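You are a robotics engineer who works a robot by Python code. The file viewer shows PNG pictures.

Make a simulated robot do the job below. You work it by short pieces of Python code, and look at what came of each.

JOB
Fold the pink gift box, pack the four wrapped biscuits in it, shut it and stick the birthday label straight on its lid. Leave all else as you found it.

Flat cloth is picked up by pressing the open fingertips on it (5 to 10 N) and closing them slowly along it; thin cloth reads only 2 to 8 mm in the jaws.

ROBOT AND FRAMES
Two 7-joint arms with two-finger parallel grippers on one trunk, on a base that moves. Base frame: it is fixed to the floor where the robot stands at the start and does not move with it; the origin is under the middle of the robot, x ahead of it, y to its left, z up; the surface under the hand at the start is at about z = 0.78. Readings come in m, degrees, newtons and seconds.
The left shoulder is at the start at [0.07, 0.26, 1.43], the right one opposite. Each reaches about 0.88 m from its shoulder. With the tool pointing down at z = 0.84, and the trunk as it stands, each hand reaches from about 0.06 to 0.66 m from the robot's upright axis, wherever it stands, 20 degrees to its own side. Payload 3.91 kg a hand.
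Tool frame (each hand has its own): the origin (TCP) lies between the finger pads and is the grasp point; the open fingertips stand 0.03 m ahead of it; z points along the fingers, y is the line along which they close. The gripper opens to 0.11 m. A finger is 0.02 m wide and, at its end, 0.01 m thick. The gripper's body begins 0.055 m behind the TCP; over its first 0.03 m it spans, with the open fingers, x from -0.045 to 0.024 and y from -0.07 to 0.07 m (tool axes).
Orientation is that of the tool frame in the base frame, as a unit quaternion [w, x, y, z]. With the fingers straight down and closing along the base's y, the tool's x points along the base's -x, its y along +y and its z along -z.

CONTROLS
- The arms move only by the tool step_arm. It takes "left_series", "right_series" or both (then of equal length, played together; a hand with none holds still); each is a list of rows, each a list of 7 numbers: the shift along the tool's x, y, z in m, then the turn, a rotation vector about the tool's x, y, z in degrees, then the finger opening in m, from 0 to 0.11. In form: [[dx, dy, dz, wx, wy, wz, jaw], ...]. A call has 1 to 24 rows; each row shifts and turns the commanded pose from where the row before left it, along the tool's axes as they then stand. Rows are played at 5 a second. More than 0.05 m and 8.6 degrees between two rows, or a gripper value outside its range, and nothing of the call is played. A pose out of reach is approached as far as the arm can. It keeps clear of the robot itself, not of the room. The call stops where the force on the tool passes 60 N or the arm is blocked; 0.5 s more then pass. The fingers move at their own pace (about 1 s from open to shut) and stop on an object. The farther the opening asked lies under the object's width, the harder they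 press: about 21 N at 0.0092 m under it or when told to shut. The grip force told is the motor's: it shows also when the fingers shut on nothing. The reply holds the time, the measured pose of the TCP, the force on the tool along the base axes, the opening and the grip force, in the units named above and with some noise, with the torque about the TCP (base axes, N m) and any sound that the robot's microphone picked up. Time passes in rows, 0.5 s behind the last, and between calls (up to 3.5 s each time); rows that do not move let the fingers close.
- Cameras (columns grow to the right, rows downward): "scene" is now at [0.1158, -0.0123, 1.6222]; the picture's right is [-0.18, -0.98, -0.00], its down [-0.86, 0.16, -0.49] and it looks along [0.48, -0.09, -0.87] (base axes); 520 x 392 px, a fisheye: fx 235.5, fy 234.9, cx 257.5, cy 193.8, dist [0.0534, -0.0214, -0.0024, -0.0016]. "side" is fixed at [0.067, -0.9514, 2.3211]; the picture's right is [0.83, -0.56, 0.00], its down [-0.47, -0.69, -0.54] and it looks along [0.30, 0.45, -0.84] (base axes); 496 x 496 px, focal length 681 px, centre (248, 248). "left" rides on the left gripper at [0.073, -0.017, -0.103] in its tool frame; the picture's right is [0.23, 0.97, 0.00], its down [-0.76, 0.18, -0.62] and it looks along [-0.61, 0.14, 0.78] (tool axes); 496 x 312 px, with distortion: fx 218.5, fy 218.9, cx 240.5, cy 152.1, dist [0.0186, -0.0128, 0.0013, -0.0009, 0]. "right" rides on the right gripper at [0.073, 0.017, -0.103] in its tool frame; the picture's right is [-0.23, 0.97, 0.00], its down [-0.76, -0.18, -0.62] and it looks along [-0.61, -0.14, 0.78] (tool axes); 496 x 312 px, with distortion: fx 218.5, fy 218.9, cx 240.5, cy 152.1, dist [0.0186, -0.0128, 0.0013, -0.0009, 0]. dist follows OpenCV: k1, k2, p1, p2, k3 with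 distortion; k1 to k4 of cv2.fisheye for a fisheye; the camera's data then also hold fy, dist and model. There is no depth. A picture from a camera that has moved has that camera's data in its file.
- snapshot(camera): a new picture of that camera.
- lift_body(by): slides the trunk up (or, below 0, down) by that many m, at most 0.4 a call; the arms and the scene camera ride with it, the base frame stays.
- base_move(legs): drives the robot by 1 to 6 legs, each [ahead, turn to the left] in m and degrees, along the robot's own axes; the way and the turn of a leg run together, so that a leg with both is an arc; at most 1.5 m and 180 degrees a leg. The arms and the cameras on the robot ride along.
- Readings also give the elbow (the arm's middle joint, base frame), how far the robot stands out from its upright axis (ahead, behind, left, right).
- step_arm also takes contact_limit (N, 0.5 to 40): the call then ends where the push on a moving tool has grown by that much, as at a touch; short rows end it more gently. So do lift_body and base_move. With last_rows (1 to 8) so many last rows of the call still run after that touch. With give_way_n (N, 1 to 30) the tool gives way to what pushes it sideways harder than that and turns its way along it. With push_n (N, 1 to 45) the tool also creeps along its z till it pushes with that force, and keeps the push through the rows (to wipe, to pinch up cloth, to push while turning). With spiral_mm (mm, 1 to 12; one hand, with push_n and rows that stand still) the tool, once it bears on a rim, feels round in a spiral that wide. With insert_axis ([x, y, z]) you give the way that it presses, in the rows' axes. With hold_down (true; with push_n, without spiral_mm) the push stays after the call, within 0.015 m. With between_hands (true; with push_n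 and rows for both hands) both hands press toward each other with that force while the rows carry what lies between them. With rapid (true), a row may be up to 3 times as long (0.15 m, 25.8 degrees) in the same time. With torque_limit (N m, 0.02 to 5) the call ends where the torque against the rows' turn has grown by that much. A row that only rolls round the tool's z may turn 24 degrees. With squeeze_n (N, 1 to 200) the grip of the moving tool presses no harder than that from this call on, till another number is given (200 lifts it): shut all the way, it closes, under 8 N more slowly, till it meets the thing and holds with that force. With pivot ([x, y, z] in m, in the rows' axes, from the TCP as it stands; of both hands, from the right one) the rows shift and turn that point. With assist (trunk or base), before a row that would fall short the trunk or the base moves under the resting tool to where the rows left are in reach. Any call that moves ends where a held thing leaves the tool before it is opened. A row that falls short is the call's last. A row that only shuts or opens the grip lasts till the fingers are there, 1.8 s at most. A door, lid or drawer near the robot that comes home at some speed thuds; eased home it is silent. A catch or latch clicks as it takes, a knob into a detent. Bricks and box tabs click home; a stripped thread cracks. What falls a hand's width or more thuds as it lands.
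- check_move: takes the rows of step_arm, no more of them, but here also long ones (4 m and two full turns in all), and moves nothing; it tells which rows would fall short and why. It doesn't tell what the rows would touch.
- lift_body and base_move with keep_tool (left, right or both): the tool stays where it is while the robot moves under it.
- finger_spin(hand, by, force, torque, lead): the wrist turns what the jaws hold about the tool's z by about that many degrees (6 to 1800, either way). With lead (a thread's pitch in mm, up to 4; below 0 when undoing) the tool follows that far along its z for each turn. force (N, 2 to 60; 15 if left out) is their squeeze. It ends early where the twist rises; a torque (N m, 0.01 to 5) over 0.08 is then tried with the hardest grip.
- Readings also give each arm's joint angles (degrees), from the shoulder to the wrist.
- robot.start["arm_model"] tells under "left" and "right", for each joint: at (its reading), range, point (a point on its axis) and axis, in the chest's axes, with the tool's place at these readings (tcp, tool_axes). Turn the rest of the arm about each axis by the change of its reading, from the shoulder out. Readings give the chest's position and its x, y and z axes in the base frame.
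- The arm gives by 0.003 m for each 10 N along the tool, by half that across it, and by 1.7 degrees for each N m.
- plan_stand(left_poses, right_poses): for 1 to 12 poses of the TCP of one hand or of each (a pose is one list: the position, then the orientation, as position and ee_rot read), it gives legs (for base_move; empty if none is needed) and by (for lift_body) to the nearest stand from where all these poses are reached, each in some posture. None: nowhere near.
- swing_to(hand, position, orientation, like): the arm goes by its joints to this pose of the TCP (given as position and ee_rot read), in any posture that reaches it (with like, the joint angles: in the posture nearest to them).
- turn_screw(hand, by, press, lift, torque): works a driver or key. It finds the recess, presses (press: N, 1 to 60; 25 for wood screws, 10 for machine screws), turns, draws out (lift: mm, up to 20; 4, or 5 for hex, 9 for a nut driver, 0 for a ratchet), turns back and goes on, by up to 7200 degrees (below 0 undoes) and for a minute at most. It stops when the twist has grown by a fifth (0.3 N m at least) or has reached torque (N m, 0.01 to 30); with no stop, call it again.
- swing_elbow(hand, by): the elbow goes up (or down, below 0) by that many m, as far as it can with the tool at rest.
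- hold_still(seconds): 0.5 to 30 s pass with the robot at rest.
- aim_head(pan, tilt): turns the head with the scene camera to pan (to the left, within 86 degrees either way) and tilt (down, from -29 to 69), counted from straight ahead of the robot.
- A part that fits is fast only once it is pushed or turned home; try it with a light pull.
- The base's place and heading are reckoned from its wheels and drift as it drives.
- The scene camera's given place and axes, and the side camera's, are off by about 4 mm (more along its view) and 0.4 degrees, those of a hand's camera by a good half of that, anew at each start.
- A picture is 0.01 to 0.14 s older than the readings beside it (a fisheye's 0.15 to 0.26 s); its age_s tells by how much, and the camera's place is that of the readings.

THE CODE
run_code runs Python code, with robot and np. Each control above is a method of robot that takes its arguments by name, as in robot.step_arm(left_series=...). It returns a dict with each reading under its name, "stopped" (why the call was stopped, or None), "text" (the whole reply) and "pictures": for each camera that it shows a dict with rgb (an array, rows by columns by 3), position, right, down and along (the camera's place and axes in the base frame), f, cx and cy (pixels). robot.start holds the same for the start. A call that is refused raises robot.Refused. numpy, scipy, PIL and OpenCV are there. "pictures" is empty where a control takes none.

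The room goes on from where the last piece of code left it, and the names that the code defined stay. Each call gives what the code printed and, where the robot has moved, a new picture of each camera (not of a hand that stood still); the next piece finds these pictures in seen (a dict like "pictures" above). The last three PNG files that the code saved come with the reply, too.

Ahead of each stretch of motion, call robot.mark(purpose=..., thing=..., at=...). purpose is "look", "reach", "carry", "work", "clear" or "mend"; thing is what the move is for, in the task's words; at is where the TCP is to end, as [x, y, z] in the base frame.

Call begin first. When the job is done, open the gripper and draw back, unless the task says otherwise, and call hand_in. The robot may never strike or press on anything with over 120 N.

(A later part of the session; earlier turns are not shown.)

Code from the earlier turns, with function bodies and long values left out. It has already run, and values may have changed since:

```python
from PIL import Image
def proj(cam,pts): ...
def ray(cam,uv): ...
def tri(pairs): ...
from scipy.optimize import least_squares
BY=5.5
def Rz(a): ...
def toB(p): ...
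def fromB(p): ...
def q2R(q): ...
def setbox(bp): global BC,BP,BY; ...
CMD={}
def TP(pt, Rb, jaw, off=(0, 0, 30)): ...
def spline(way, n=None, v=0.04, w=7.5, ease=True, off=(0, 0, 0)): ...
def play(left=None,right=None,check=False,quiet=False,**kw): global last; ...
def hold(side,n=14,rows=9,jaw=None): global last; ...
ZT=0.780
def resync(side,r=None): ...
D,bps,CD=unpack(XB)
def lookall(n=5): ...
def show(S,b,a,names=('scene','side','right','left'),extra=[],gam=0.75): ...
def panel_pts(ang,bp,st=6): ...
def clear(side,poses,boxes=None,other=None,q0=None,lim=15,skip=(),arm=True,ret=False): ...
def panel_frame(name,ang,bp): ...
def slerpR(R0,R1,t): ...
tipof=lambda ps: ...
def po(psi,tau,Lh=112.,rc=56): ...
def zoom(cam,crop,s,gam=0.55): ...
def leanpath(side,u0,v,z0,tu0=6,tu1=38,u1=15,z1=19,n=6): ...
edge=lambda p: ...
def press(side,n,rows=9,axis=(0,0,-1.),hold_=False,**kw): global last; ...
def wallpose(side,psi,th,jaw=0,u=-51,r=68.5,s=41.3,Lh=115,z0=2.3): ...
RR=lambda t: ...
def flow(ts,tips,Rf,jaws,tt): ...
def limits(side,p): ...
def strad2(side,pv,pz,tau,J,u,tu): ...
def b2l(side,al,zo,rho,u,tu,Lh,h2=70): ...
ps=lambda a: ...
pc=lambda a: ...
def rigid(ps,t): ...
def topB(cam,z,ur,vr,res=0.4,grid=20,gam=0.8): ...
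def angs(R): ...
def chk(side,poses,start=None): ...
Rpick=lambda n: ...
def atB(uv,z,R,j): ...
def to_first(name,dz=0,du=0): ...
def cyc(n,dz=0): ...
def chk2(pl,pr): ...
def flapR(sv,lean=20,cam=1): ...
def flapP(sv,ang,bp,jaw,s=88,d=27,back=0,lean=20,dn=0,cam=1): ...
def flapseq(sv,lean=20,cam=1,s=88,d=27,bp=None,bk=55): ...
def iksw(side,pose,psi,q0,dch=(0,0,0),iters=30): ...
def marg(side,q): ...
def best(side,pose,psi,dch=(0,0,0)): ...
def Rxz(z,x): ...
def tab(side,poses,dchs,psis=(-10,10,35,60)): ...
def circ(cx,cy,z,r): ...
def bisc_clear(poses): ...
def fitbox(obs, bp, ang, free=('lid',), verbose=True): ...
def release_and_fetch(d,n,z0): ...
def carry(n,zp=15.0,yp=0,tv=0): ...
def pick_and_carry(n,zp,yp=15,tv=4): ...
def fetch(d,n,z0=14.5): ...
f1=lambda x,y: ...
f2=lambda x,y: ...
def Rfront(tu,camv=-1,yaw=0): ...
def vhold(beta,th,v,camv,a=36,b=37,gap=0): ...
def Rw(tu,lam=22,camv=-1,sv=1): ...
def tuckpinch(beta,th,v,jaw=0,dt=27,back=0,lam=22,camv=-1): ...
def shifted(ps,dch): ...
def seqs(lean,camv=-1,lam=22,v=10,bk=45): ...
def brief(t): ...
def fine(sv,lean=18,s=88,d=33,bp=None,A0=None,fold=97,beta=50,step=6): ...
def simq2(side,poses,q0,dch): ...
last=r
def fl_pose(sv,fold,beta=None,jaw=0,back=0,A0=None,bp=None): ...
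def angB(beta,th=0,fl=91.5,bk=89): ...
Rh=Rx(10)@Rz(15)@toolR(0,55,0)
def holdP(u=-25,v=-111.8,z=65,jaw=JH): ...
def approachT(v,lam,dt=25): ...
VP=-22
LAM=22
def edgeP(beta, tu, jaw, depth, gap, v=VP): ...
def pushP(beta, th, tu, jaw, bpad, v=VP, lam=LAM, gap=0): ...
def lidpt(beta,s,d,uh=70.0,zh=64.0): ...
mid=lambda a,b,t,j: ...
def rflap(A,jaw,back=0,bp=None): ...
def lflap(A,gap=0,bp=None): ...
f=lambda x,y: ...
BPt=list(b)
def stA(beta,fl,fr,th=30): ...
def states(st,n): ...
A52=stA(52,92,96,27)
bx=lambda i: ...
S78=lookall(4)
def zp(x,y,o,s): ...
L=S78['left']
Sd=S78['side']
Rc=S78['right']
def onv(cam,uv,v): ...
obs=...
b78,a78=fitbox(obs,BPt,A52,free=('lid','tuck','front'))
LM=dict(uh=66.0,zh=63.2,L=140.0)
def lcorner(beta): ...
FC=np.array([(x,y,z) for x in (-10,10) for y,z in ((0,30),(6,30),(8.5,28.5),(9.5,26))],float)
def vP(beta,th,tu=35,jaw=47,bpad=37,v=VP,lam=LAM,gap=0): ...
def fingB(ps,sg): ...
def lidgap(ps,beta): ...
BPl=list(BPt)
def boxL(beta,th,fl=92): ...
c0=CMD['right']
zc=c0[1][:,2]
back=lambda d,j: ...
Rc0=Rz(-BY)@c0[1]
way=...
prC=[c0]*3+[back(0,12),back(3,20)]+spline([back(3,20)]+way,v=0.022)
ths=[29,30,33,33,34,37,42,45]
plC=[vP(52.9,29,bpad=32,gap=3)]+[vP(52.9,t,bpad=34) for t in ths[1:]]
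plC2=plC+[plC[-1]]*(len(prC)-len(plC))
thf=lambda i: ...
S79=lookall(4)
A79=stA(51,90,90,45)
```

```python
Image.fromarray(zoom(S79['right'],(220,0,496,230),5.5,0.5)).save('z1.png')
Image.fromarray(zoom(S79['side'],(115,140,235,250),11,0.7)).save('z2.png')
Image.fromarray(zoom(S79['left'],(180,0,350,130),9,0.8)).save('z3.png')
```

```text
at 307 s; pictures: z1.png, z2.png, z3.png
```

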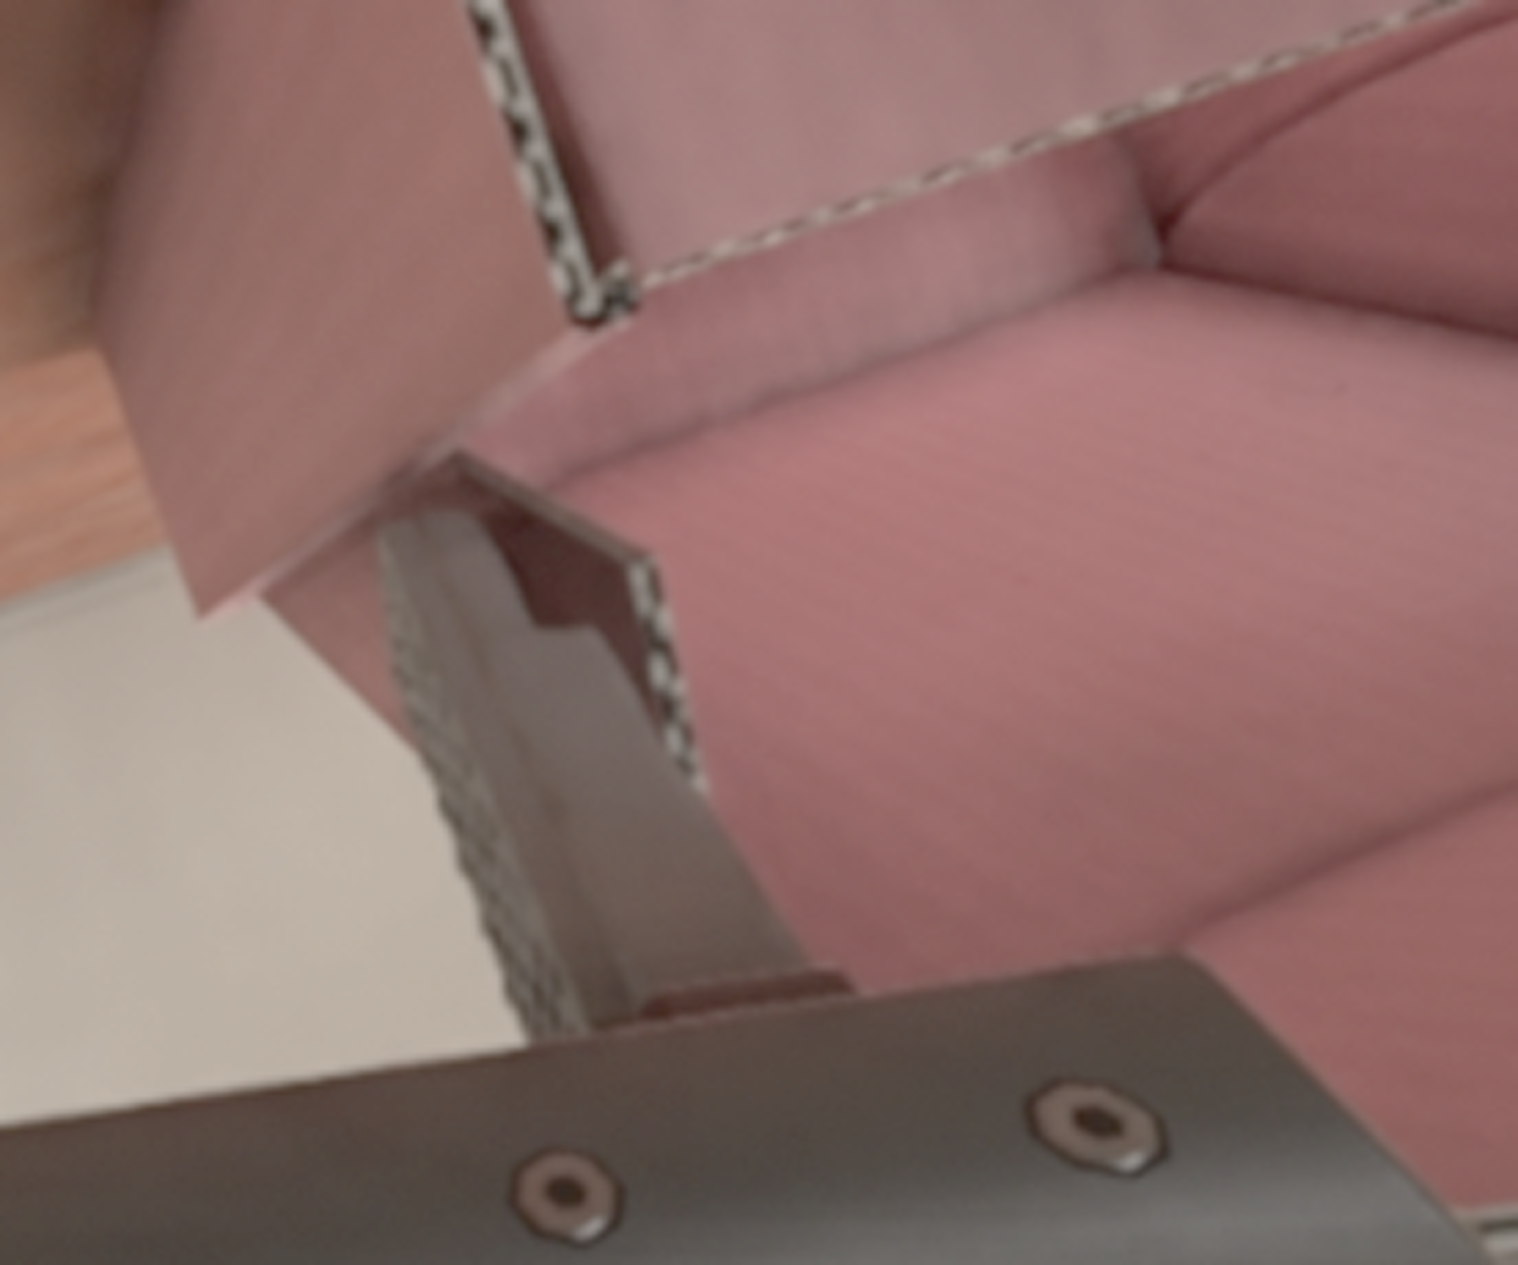

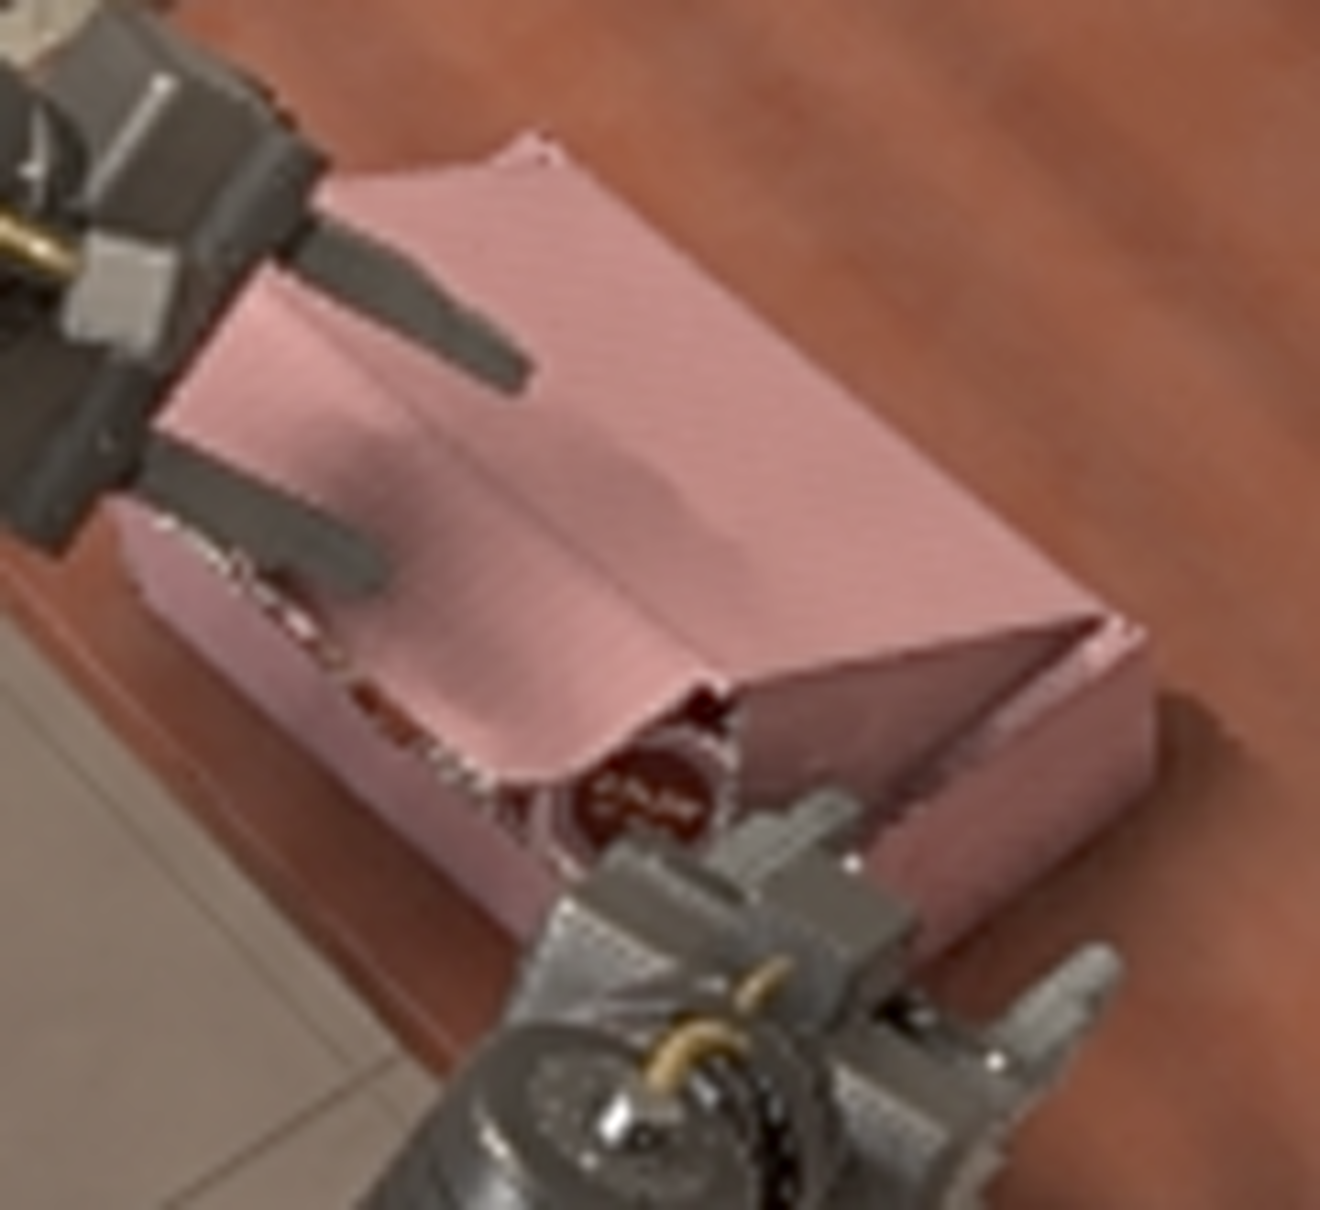

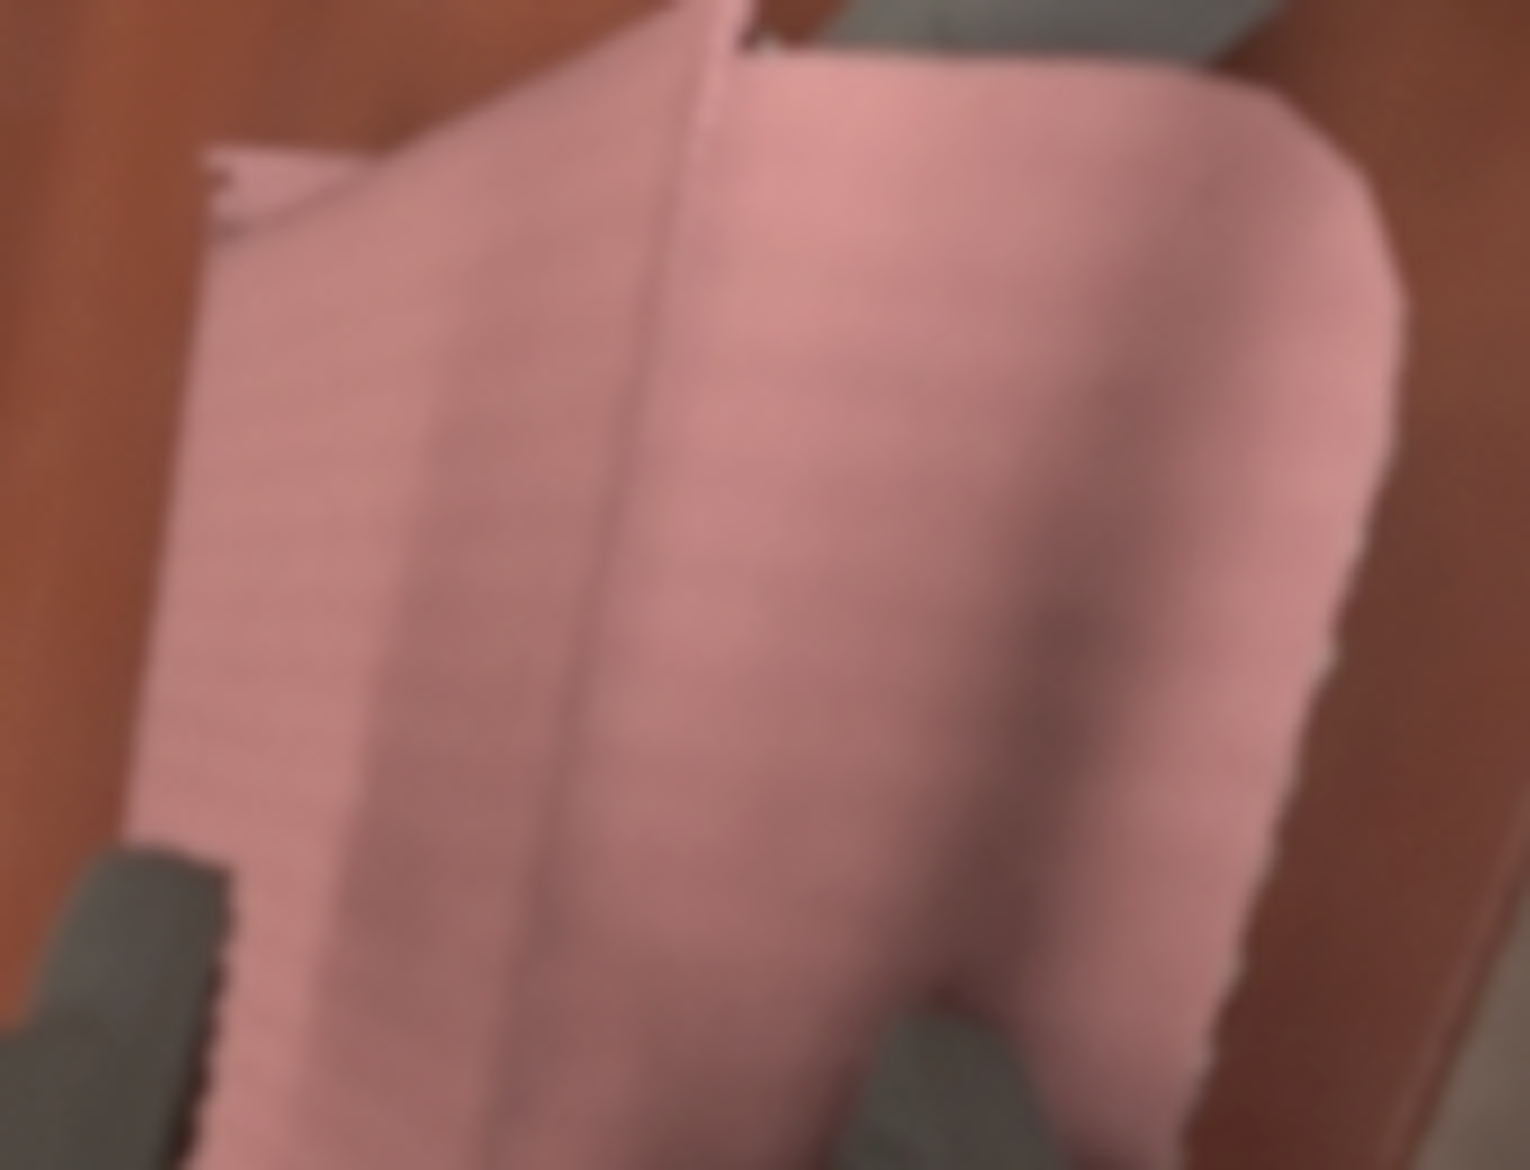

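```python
def fit2(obs,bp,ang,free=('lid','tuck'),dfree=(),verbose=True,prior={}):
    # obs: (cam, panel|None, point or (point, point) for a line, pixel)
    D0=dict(D)
    def mk(x):
        return [bp[0]+x[0]/1000,bp[1]+x[1]/1000,0.7815,bp[3]+x[2],0,0],{**ang,**{k:ang.get(k,0)+x[3+i] for i,k in enumerate(free)}}
    def P3(n,pt,a,b):
        if n is None: return Rz(b[3])@np.array(pt,float)/1000+[b[0],b[1],ZT]
        Rp,o,_=panel_frame(n,a,b); return Rp@np.array(pt,float)/1000+o
    def res(x):
        b,a=mk(x); r=[]
        for cam,n,pt,uv in obs:
            w=0.5 if cam.get('model')=='radial' else 1
            if np.ndim(pt)==1: r+=list((np.ravel(proj(cam,P3(n,pt,a,b)))-uv)*w)
            else:
                p,q=P3(n,pt[0],a,b),P3(n,pt[1],a,b); nn=np.cross(p-cam['position'],q-cam['position']); nn/=np.linalg.norm(nn)
                r+=[float(ray(cam,uv)[0]@nn)*cam['f']*w,0]
        return np.array(r)
    o=least_squares(res,np.zeros(3+len(free)),loss='soft_l1',f_scale=0.6); b,a=mk(o.x)
    if verbose: print(np.round(b[:4],4),'shift',np.round(toB(np.array(b[:3]))*1000,1)[:2],{k:round(float(a[k]),1) for k in free},'beta %.1f'%(a['lid']+a['back']-90),'res',np.round(o.fun.reshape(-1,2),1).tolist())
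    return b,a
L=S79['left'];Sd=S79['side'];Rc=S79['right']
zr=lambda x,y:zp(x,y,(220,0),5.5); zs=lambda x,y:zp(x,y,(115,140),11); zl=lambda x,y:zp(x,y,(180,0),9)
CRI=((273.4,-90,1.5),(273.4,90,1.5)); FRT=((-134.8,-100,0),(-134.8,100,0)); TKE=((330.9,-70,-1.5),(330.9,70,-1.5))
obs=[(Rc,None,(-71.5,-113.5,64.5),zr(585,320)),(Rc,None,(71.5,-113.5,64.5),zr(202,617)),(Rc,None,(71.5,-114,0),zr(92,315)),
 (Rc,'lid',(134.9,101,1.5),zr(1160,265)),(Rc,'lid',((134.9,-90,1.5),(134.9,90,1.5)),zr(570,478)),(Rc,'lid',CRI,zr(1190,925)),(Rc,'lid',CRI,zr(1515,786)),
 (Rc,'dustR',(248.7,-155.9,0),zr(642,560)),(Rc,'front',FRT,zr(650,278)),(Rc,'front',FRT,zr(1090,125)),(Rc,'tuck',((330.9,-70,0),(330.9,70,0)),zr(1495,1222)),
 (Sd,'lid',(273.4,-102.5,-1.5),zs(728,688)),(Sd,None,(71.5,-113.5,65),zs(1143,633)),(Sd,None,(73,-114,0),zs(1156,775)),(Sd,None,(71.5,113.5,65),zs(533,133)),(Sd,None,(-73,114,0),zs(135,585)),
 (L,None,(71.5,-113.5,65),zl(207,152)),(L,'lid',(134.9,-102.5,-1.5),zl(215,245)),(L,'tuck',(308.9,-97.6,-1.5),zl(1170,68)),(L,'tuck',TKE,zl(1390,450)),(L,'tuck',TKE,zl(1185,1140)),
 (L,'lid',((270.5,-90,-1.5),(270.5,90,-1.5)),zl(690,100)),(L,'lid',((270.5,-90,-1.5),(270.5,90,-1.5)),zl(497,1090))]
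b79,a79=fit2(obs,BPt,A79,free=('lid','tuck','back','front','dustR'))
show(S79,b79,a79,names=('right','left'))
for n,pt in [('lid',(134.9,0,0)),('lid',(273.4,0,0)),('tuck',(330.9,0,0)),('front',(-134.8,0,1.5))]:
    Rp,o,_=panel_frame(n,a79,b79); print(n,np.round(toB(Rp@np.array(pt)/1000+o)*1000,1))
pm=(np.array(last['left_position']),q2R(last['left_ee_rot']),last['left_finger_gap'])
Rp,o,_=panel_frame('tuck',a79,b79)
for sg in (1,-1): print(np.round((fromB(fingB(pm,sg)/1000)-o)@Rp*1000-[273.4,0,0],1).tolist())
```

```text
[ 0.5339  0.1212  0.7815 10.8348] shift [-1.5  0.4] {'lid': 55.3, 'tuck': 40.9, 'back': 91.0, 'front': 88.2, 'dustR': 88.5} beta 56.3 res [[-0.4, -0.7], [0.5, -0.2], [-0.4, -2.1], [-0.8, -0.3], [0.3, 0.0], [-0.3, 0.0], [-0.0, 0.0], [-0.1, -0.2], [-0.0, 0.0], [0.0, 0.0], [-0.1, 0.0], [0.8, -1.4], [0.1, -0.9], [0.4, 0.2], [0.3, -0.8], [0.1, 0.8], [0.5, 0.5], [-0.9, 0.2], [0.5, 0.2], [0.6, 0.0], [0.7, 0.0], [-0.7, 0.0], [-0.8, 0.0]]
lid [69.3  1.6 64.5]
lid [-45.9  -0.4 141.4]
tuck [-103.    -1.4  134.1]
front [-74.   -0.9  64.4]
[[31.2, -13.4, -9.5], [36.5, -13.3, -6.7], [39.3, -12.8, -6.7], [41.3, -11.8, -8.3], [34.9, -31.9, -16.1], [40.2, -31.8, -13.3], [43.1, -31.2, -13.3], [45.0, -30.3, -14.9]]
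[[-10.7, -13.9, -31.7], [-16.0, -14.0, -34.6], [-17.5, -13.4, -37.0], [-17.3, -12.5, -39.5], [-6.9, -32.4, -38.4], [-12.2, -32.5, -41.2], [-13.8, -31.9, -43.6], [-13.6, -31.0, -46.1]]
at 307 s; pictures: o_right.png, o_left.png
```

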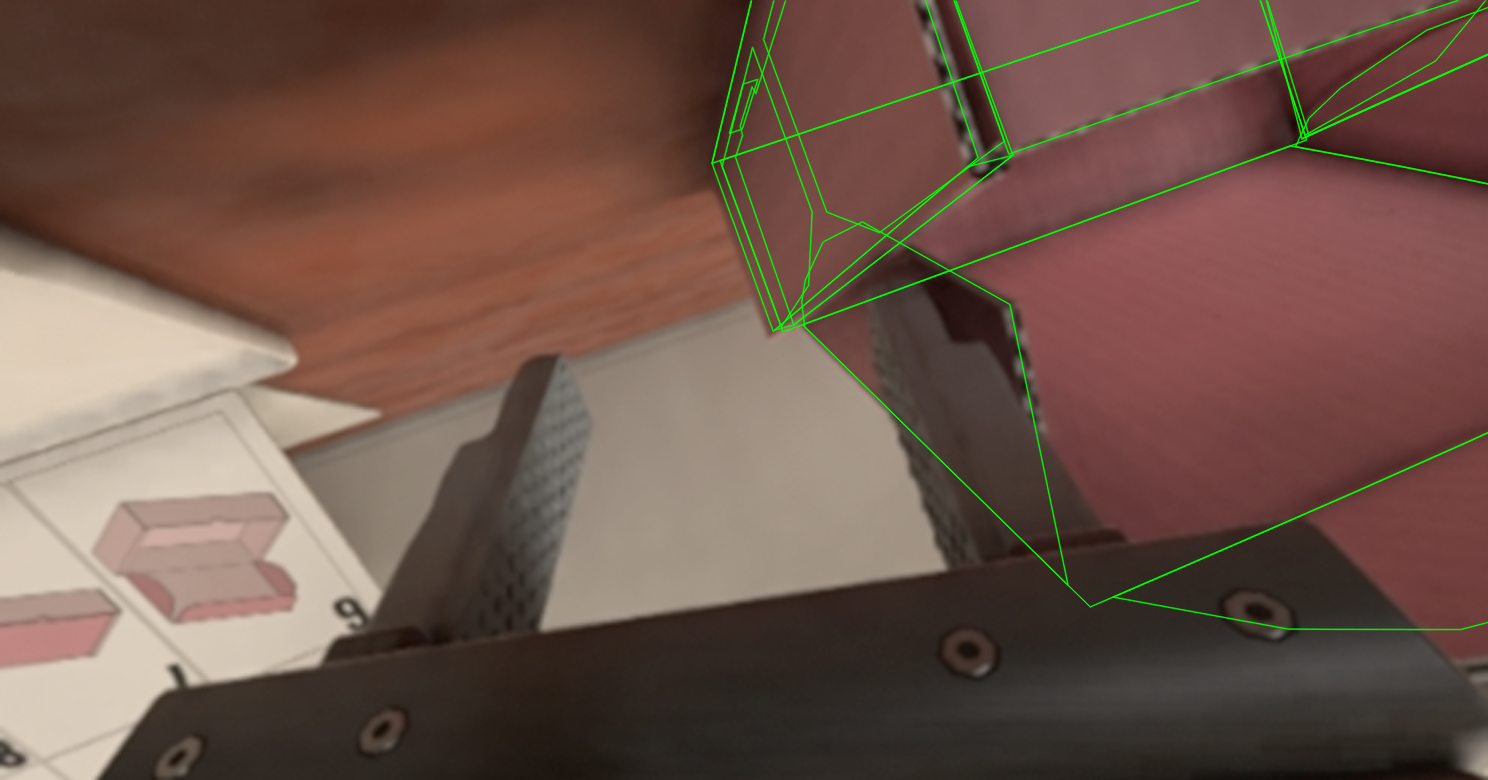

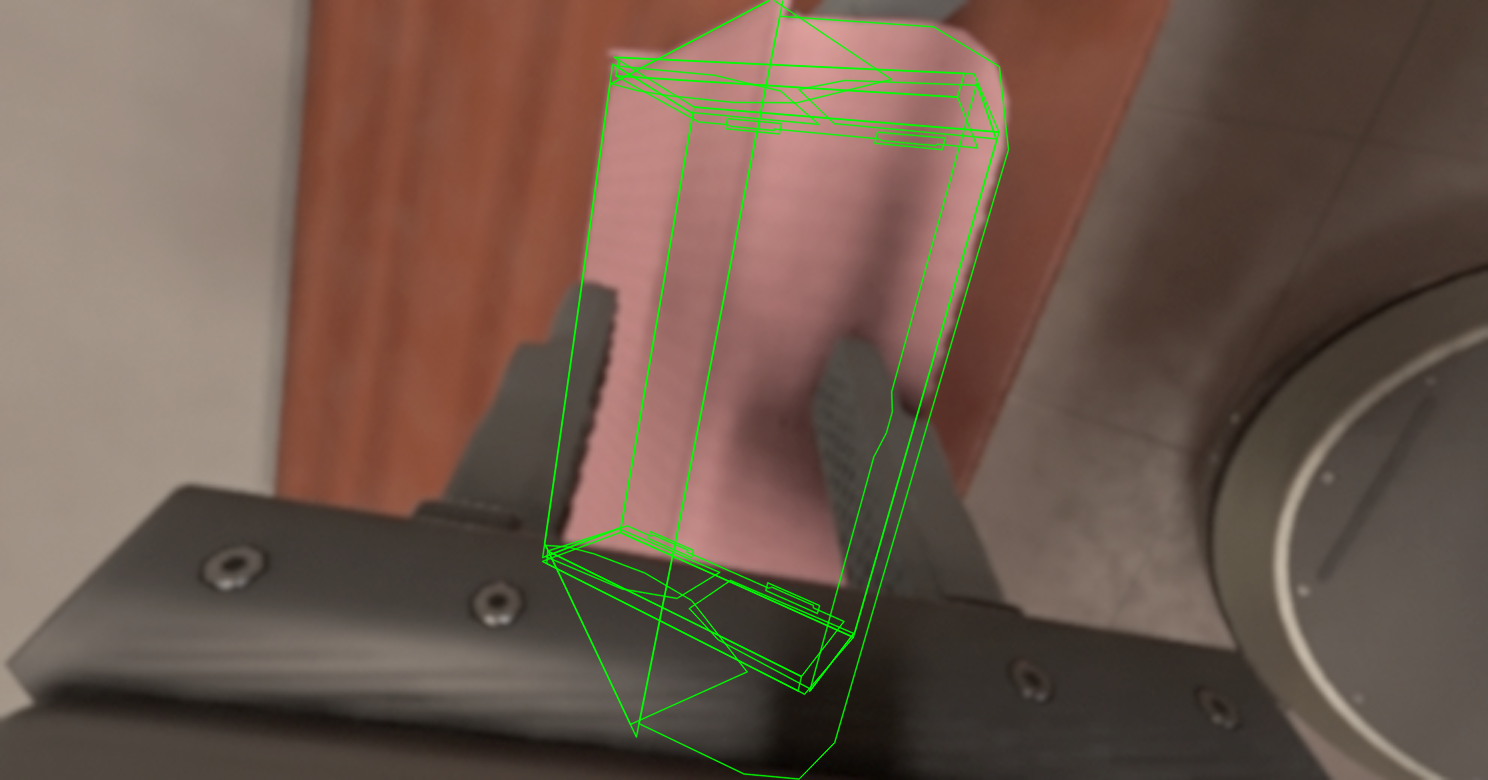

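```python
setbox(b79); BPt=list(b79); AR={**a79}; LM.update(uh=70.8,zh=64.5,L=138.5)
resync('left'); resync('right')
print(np.round(tipof(CMD['left']),1),np.round(tipof(vP(56.3,41,bpad=33,v=-22.5,gap=5)),1))
tgt=holdP(-30,-111,66.5)
prD=spline([CMD['right'],tgt],2,ease=False)
robot.mark(purpose='work',thing='pink gift box (steady it by its side wall)',at=[float(x) for x in tgt[0]])
r=play(None,prD,contact_limit=8)
r=hold('right',26)
gapf=lambda t: 5*np.clip((75-t)/34,0,1)
tt=[44,49,55,61,67,72]
plD=[vP(56.3,t,bpad=33,v=-22.5,gap=gapf(t)) for t in tt]
print(limits('left',plD))
robot.mark(purpose='work',thing='pink gift box (fold the tuck flap down)',at=[float(x) for x in plD[-1][0]])
r=play(plD,None,contact_limit=12)
S80=lookall(4); A80={**AR,'tuck':72}; show(S80,BPt,A80)
```

```text
[-59.6 -23.  163.5] [-59.5 -22.5 163.1]
t 307.9 stopped: None
  left tip [-59.4 -22.8 163.5] err [ 0.   0.1 -0.1] [ 0.1 -0.3  0.3] F [-0.  -0.7  0.9] T [-0.07  0.04 -0.01] gap 0.0472 0.1 q [ 16   6 -46 101  -9 -68 146]
  right tip [ -15.1 -146.5   68.6] err [-0.2 -0.3  0. ] [ 0.  0. -0.] F [-1.1  0.4 -0.2] T [-0.02 -0.01  0.  ] gap 0.0632 0.0 q [  42   32 -106   82   29  -28   78]
  > right joints allow a turn about the tool's z of: [170.0, -270.0]
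  > stops so far: 1, the hardest at 81 N
t 309.9 stopped: None
  left tip [-61.  -21.6 165.3] err [-1.6  1.2  1.7] [ 0.3 -0.4  0.2] F [ 0.9 -0.4  1.4] T [0.01 0.02 0.  ] gap 0.0473 0.0 q [ 16   6 -46 101  -9 -68 146]
  right tip [ -13.5 -146.7   65.4] err [ 1.  -1.  -4.1] [ 2.2 -1.3 -0.2] F [-2.2 -5.5 25.3] T [ 1.09 -0.22  0.1 ] gap 0.064 1.3 q [  41   32 -105   79   30  -24   79]
  > right joints allow a turn about the tool's z of: [180.0, -270.0]
  > stops so far: 1, the hardest at 81 N
left 6 rows, max step 0.005 m 1.0 deg
True
t 311.5 stopped: None
  left tip [-59.2 -21.4 142.8] err [-4.5  1.1  4. ] [ 0.2 -0.  -0.2] F [-5.5 -0.3  3.7] T [-0.04  0.22 -0.03] gap 0.0477 1.1 q [ 16   7 -48  97  -6 -64 146]
  right tip [ -13.5 -146.5   65.5] err [-0.1  0.1  0. ] [-0.  -0.2  0.1] F [-0.1 -5.3 24.7] T [ 0.97 -0.22  0.  ] gap 0.0636 0.6 q [  41   32 -105   79   30  -24   79]
  > left joints allow a turn about the tool's z of: [360.0, -60.0]
  > stops so far: 1, the hardest at 81 N
at 312 s; pictures: scene, right, left, side, o_right.png, o_left.png, o_fix.png
```

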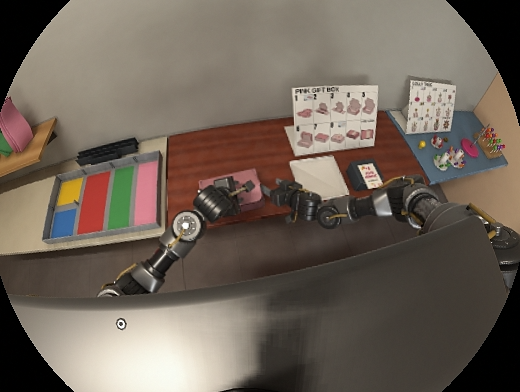

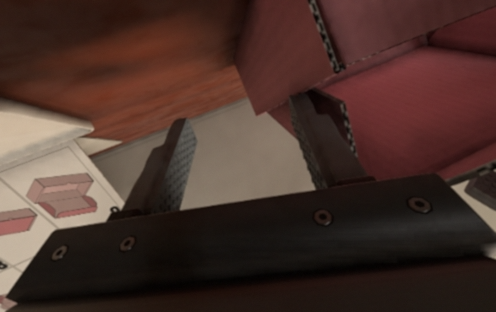

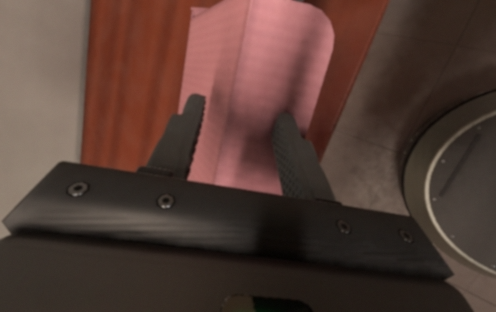

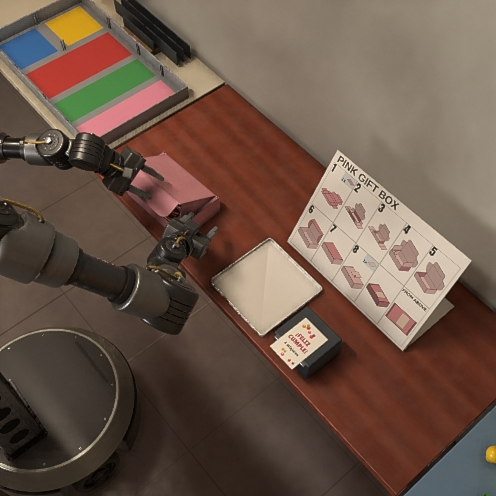

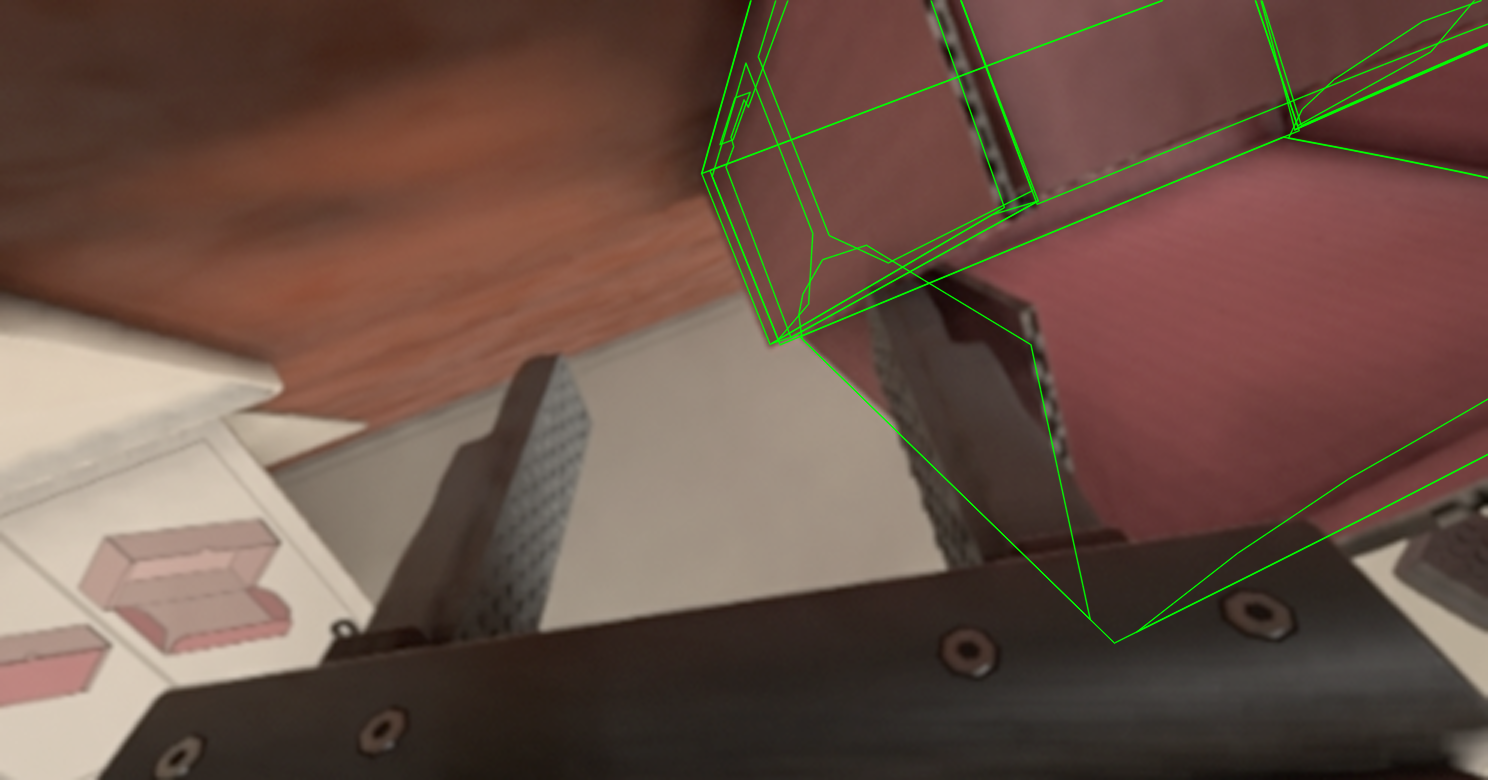

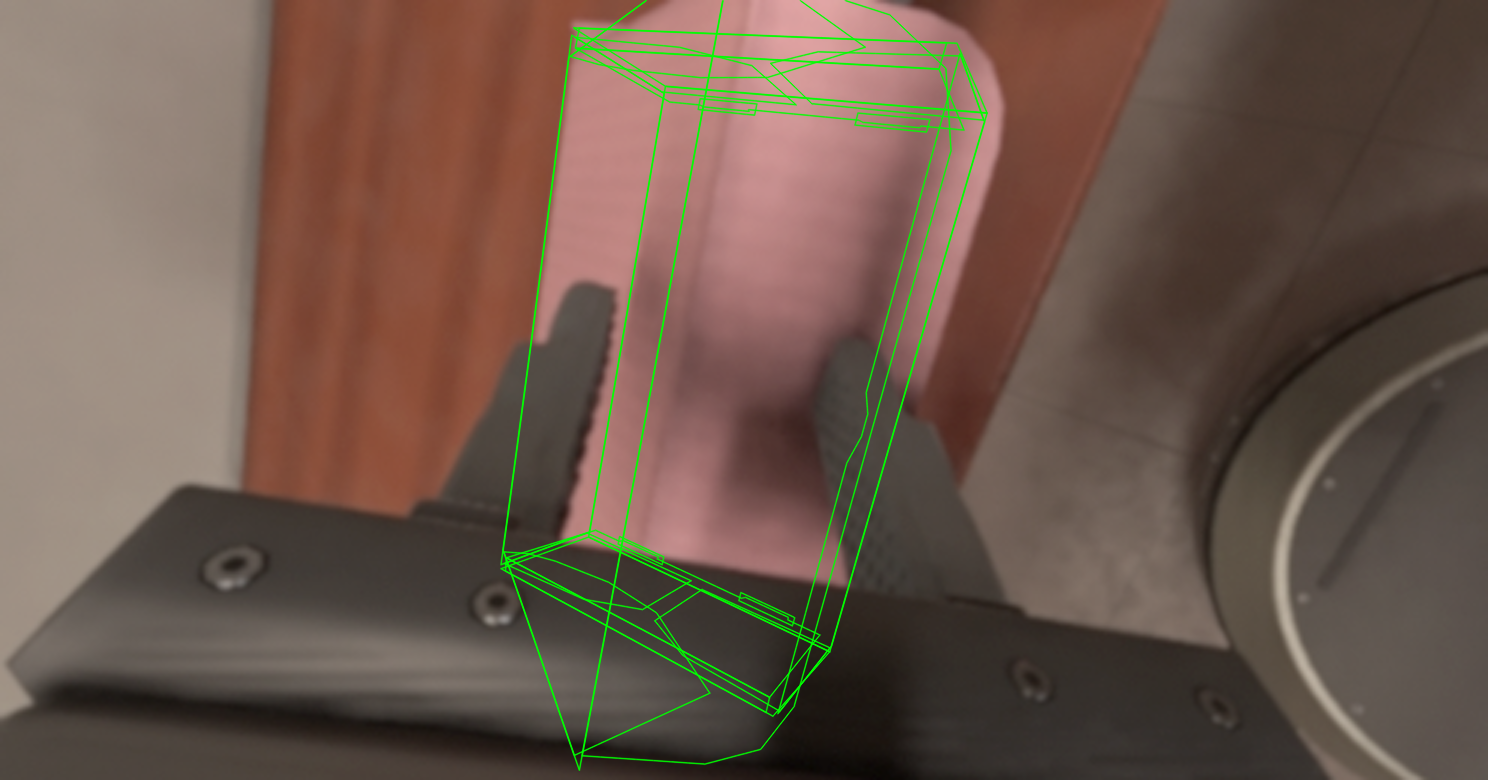

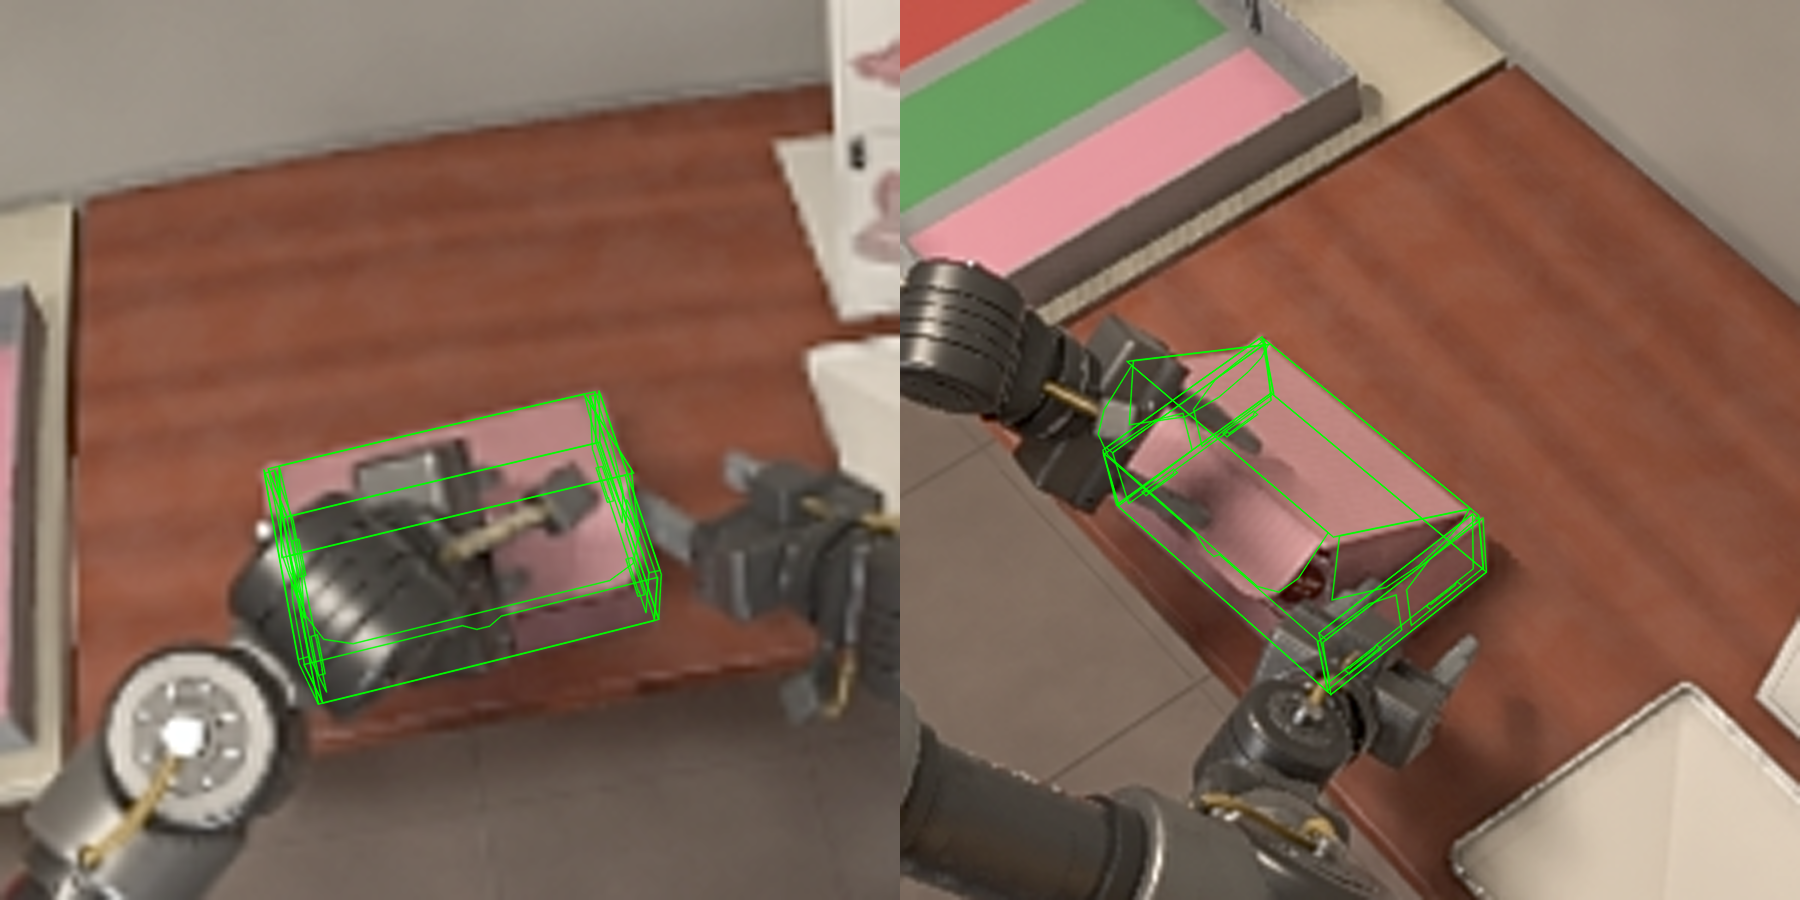

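```python
Image.fromarray(zoom(S80['right'],(220,0,496,230),5.5,0.5)).save('z1.png')
Image.fromarray(zoom(S80['side'],(115,140,235,250),11,0.7)).save('z2.png')
Image.fromarray(zoom(S80['left'],(170,0,350,200),7,0.8)).save('z3.png')
```

```text
at 312 s; pictures: z1.png, z2.png, z3.png
```

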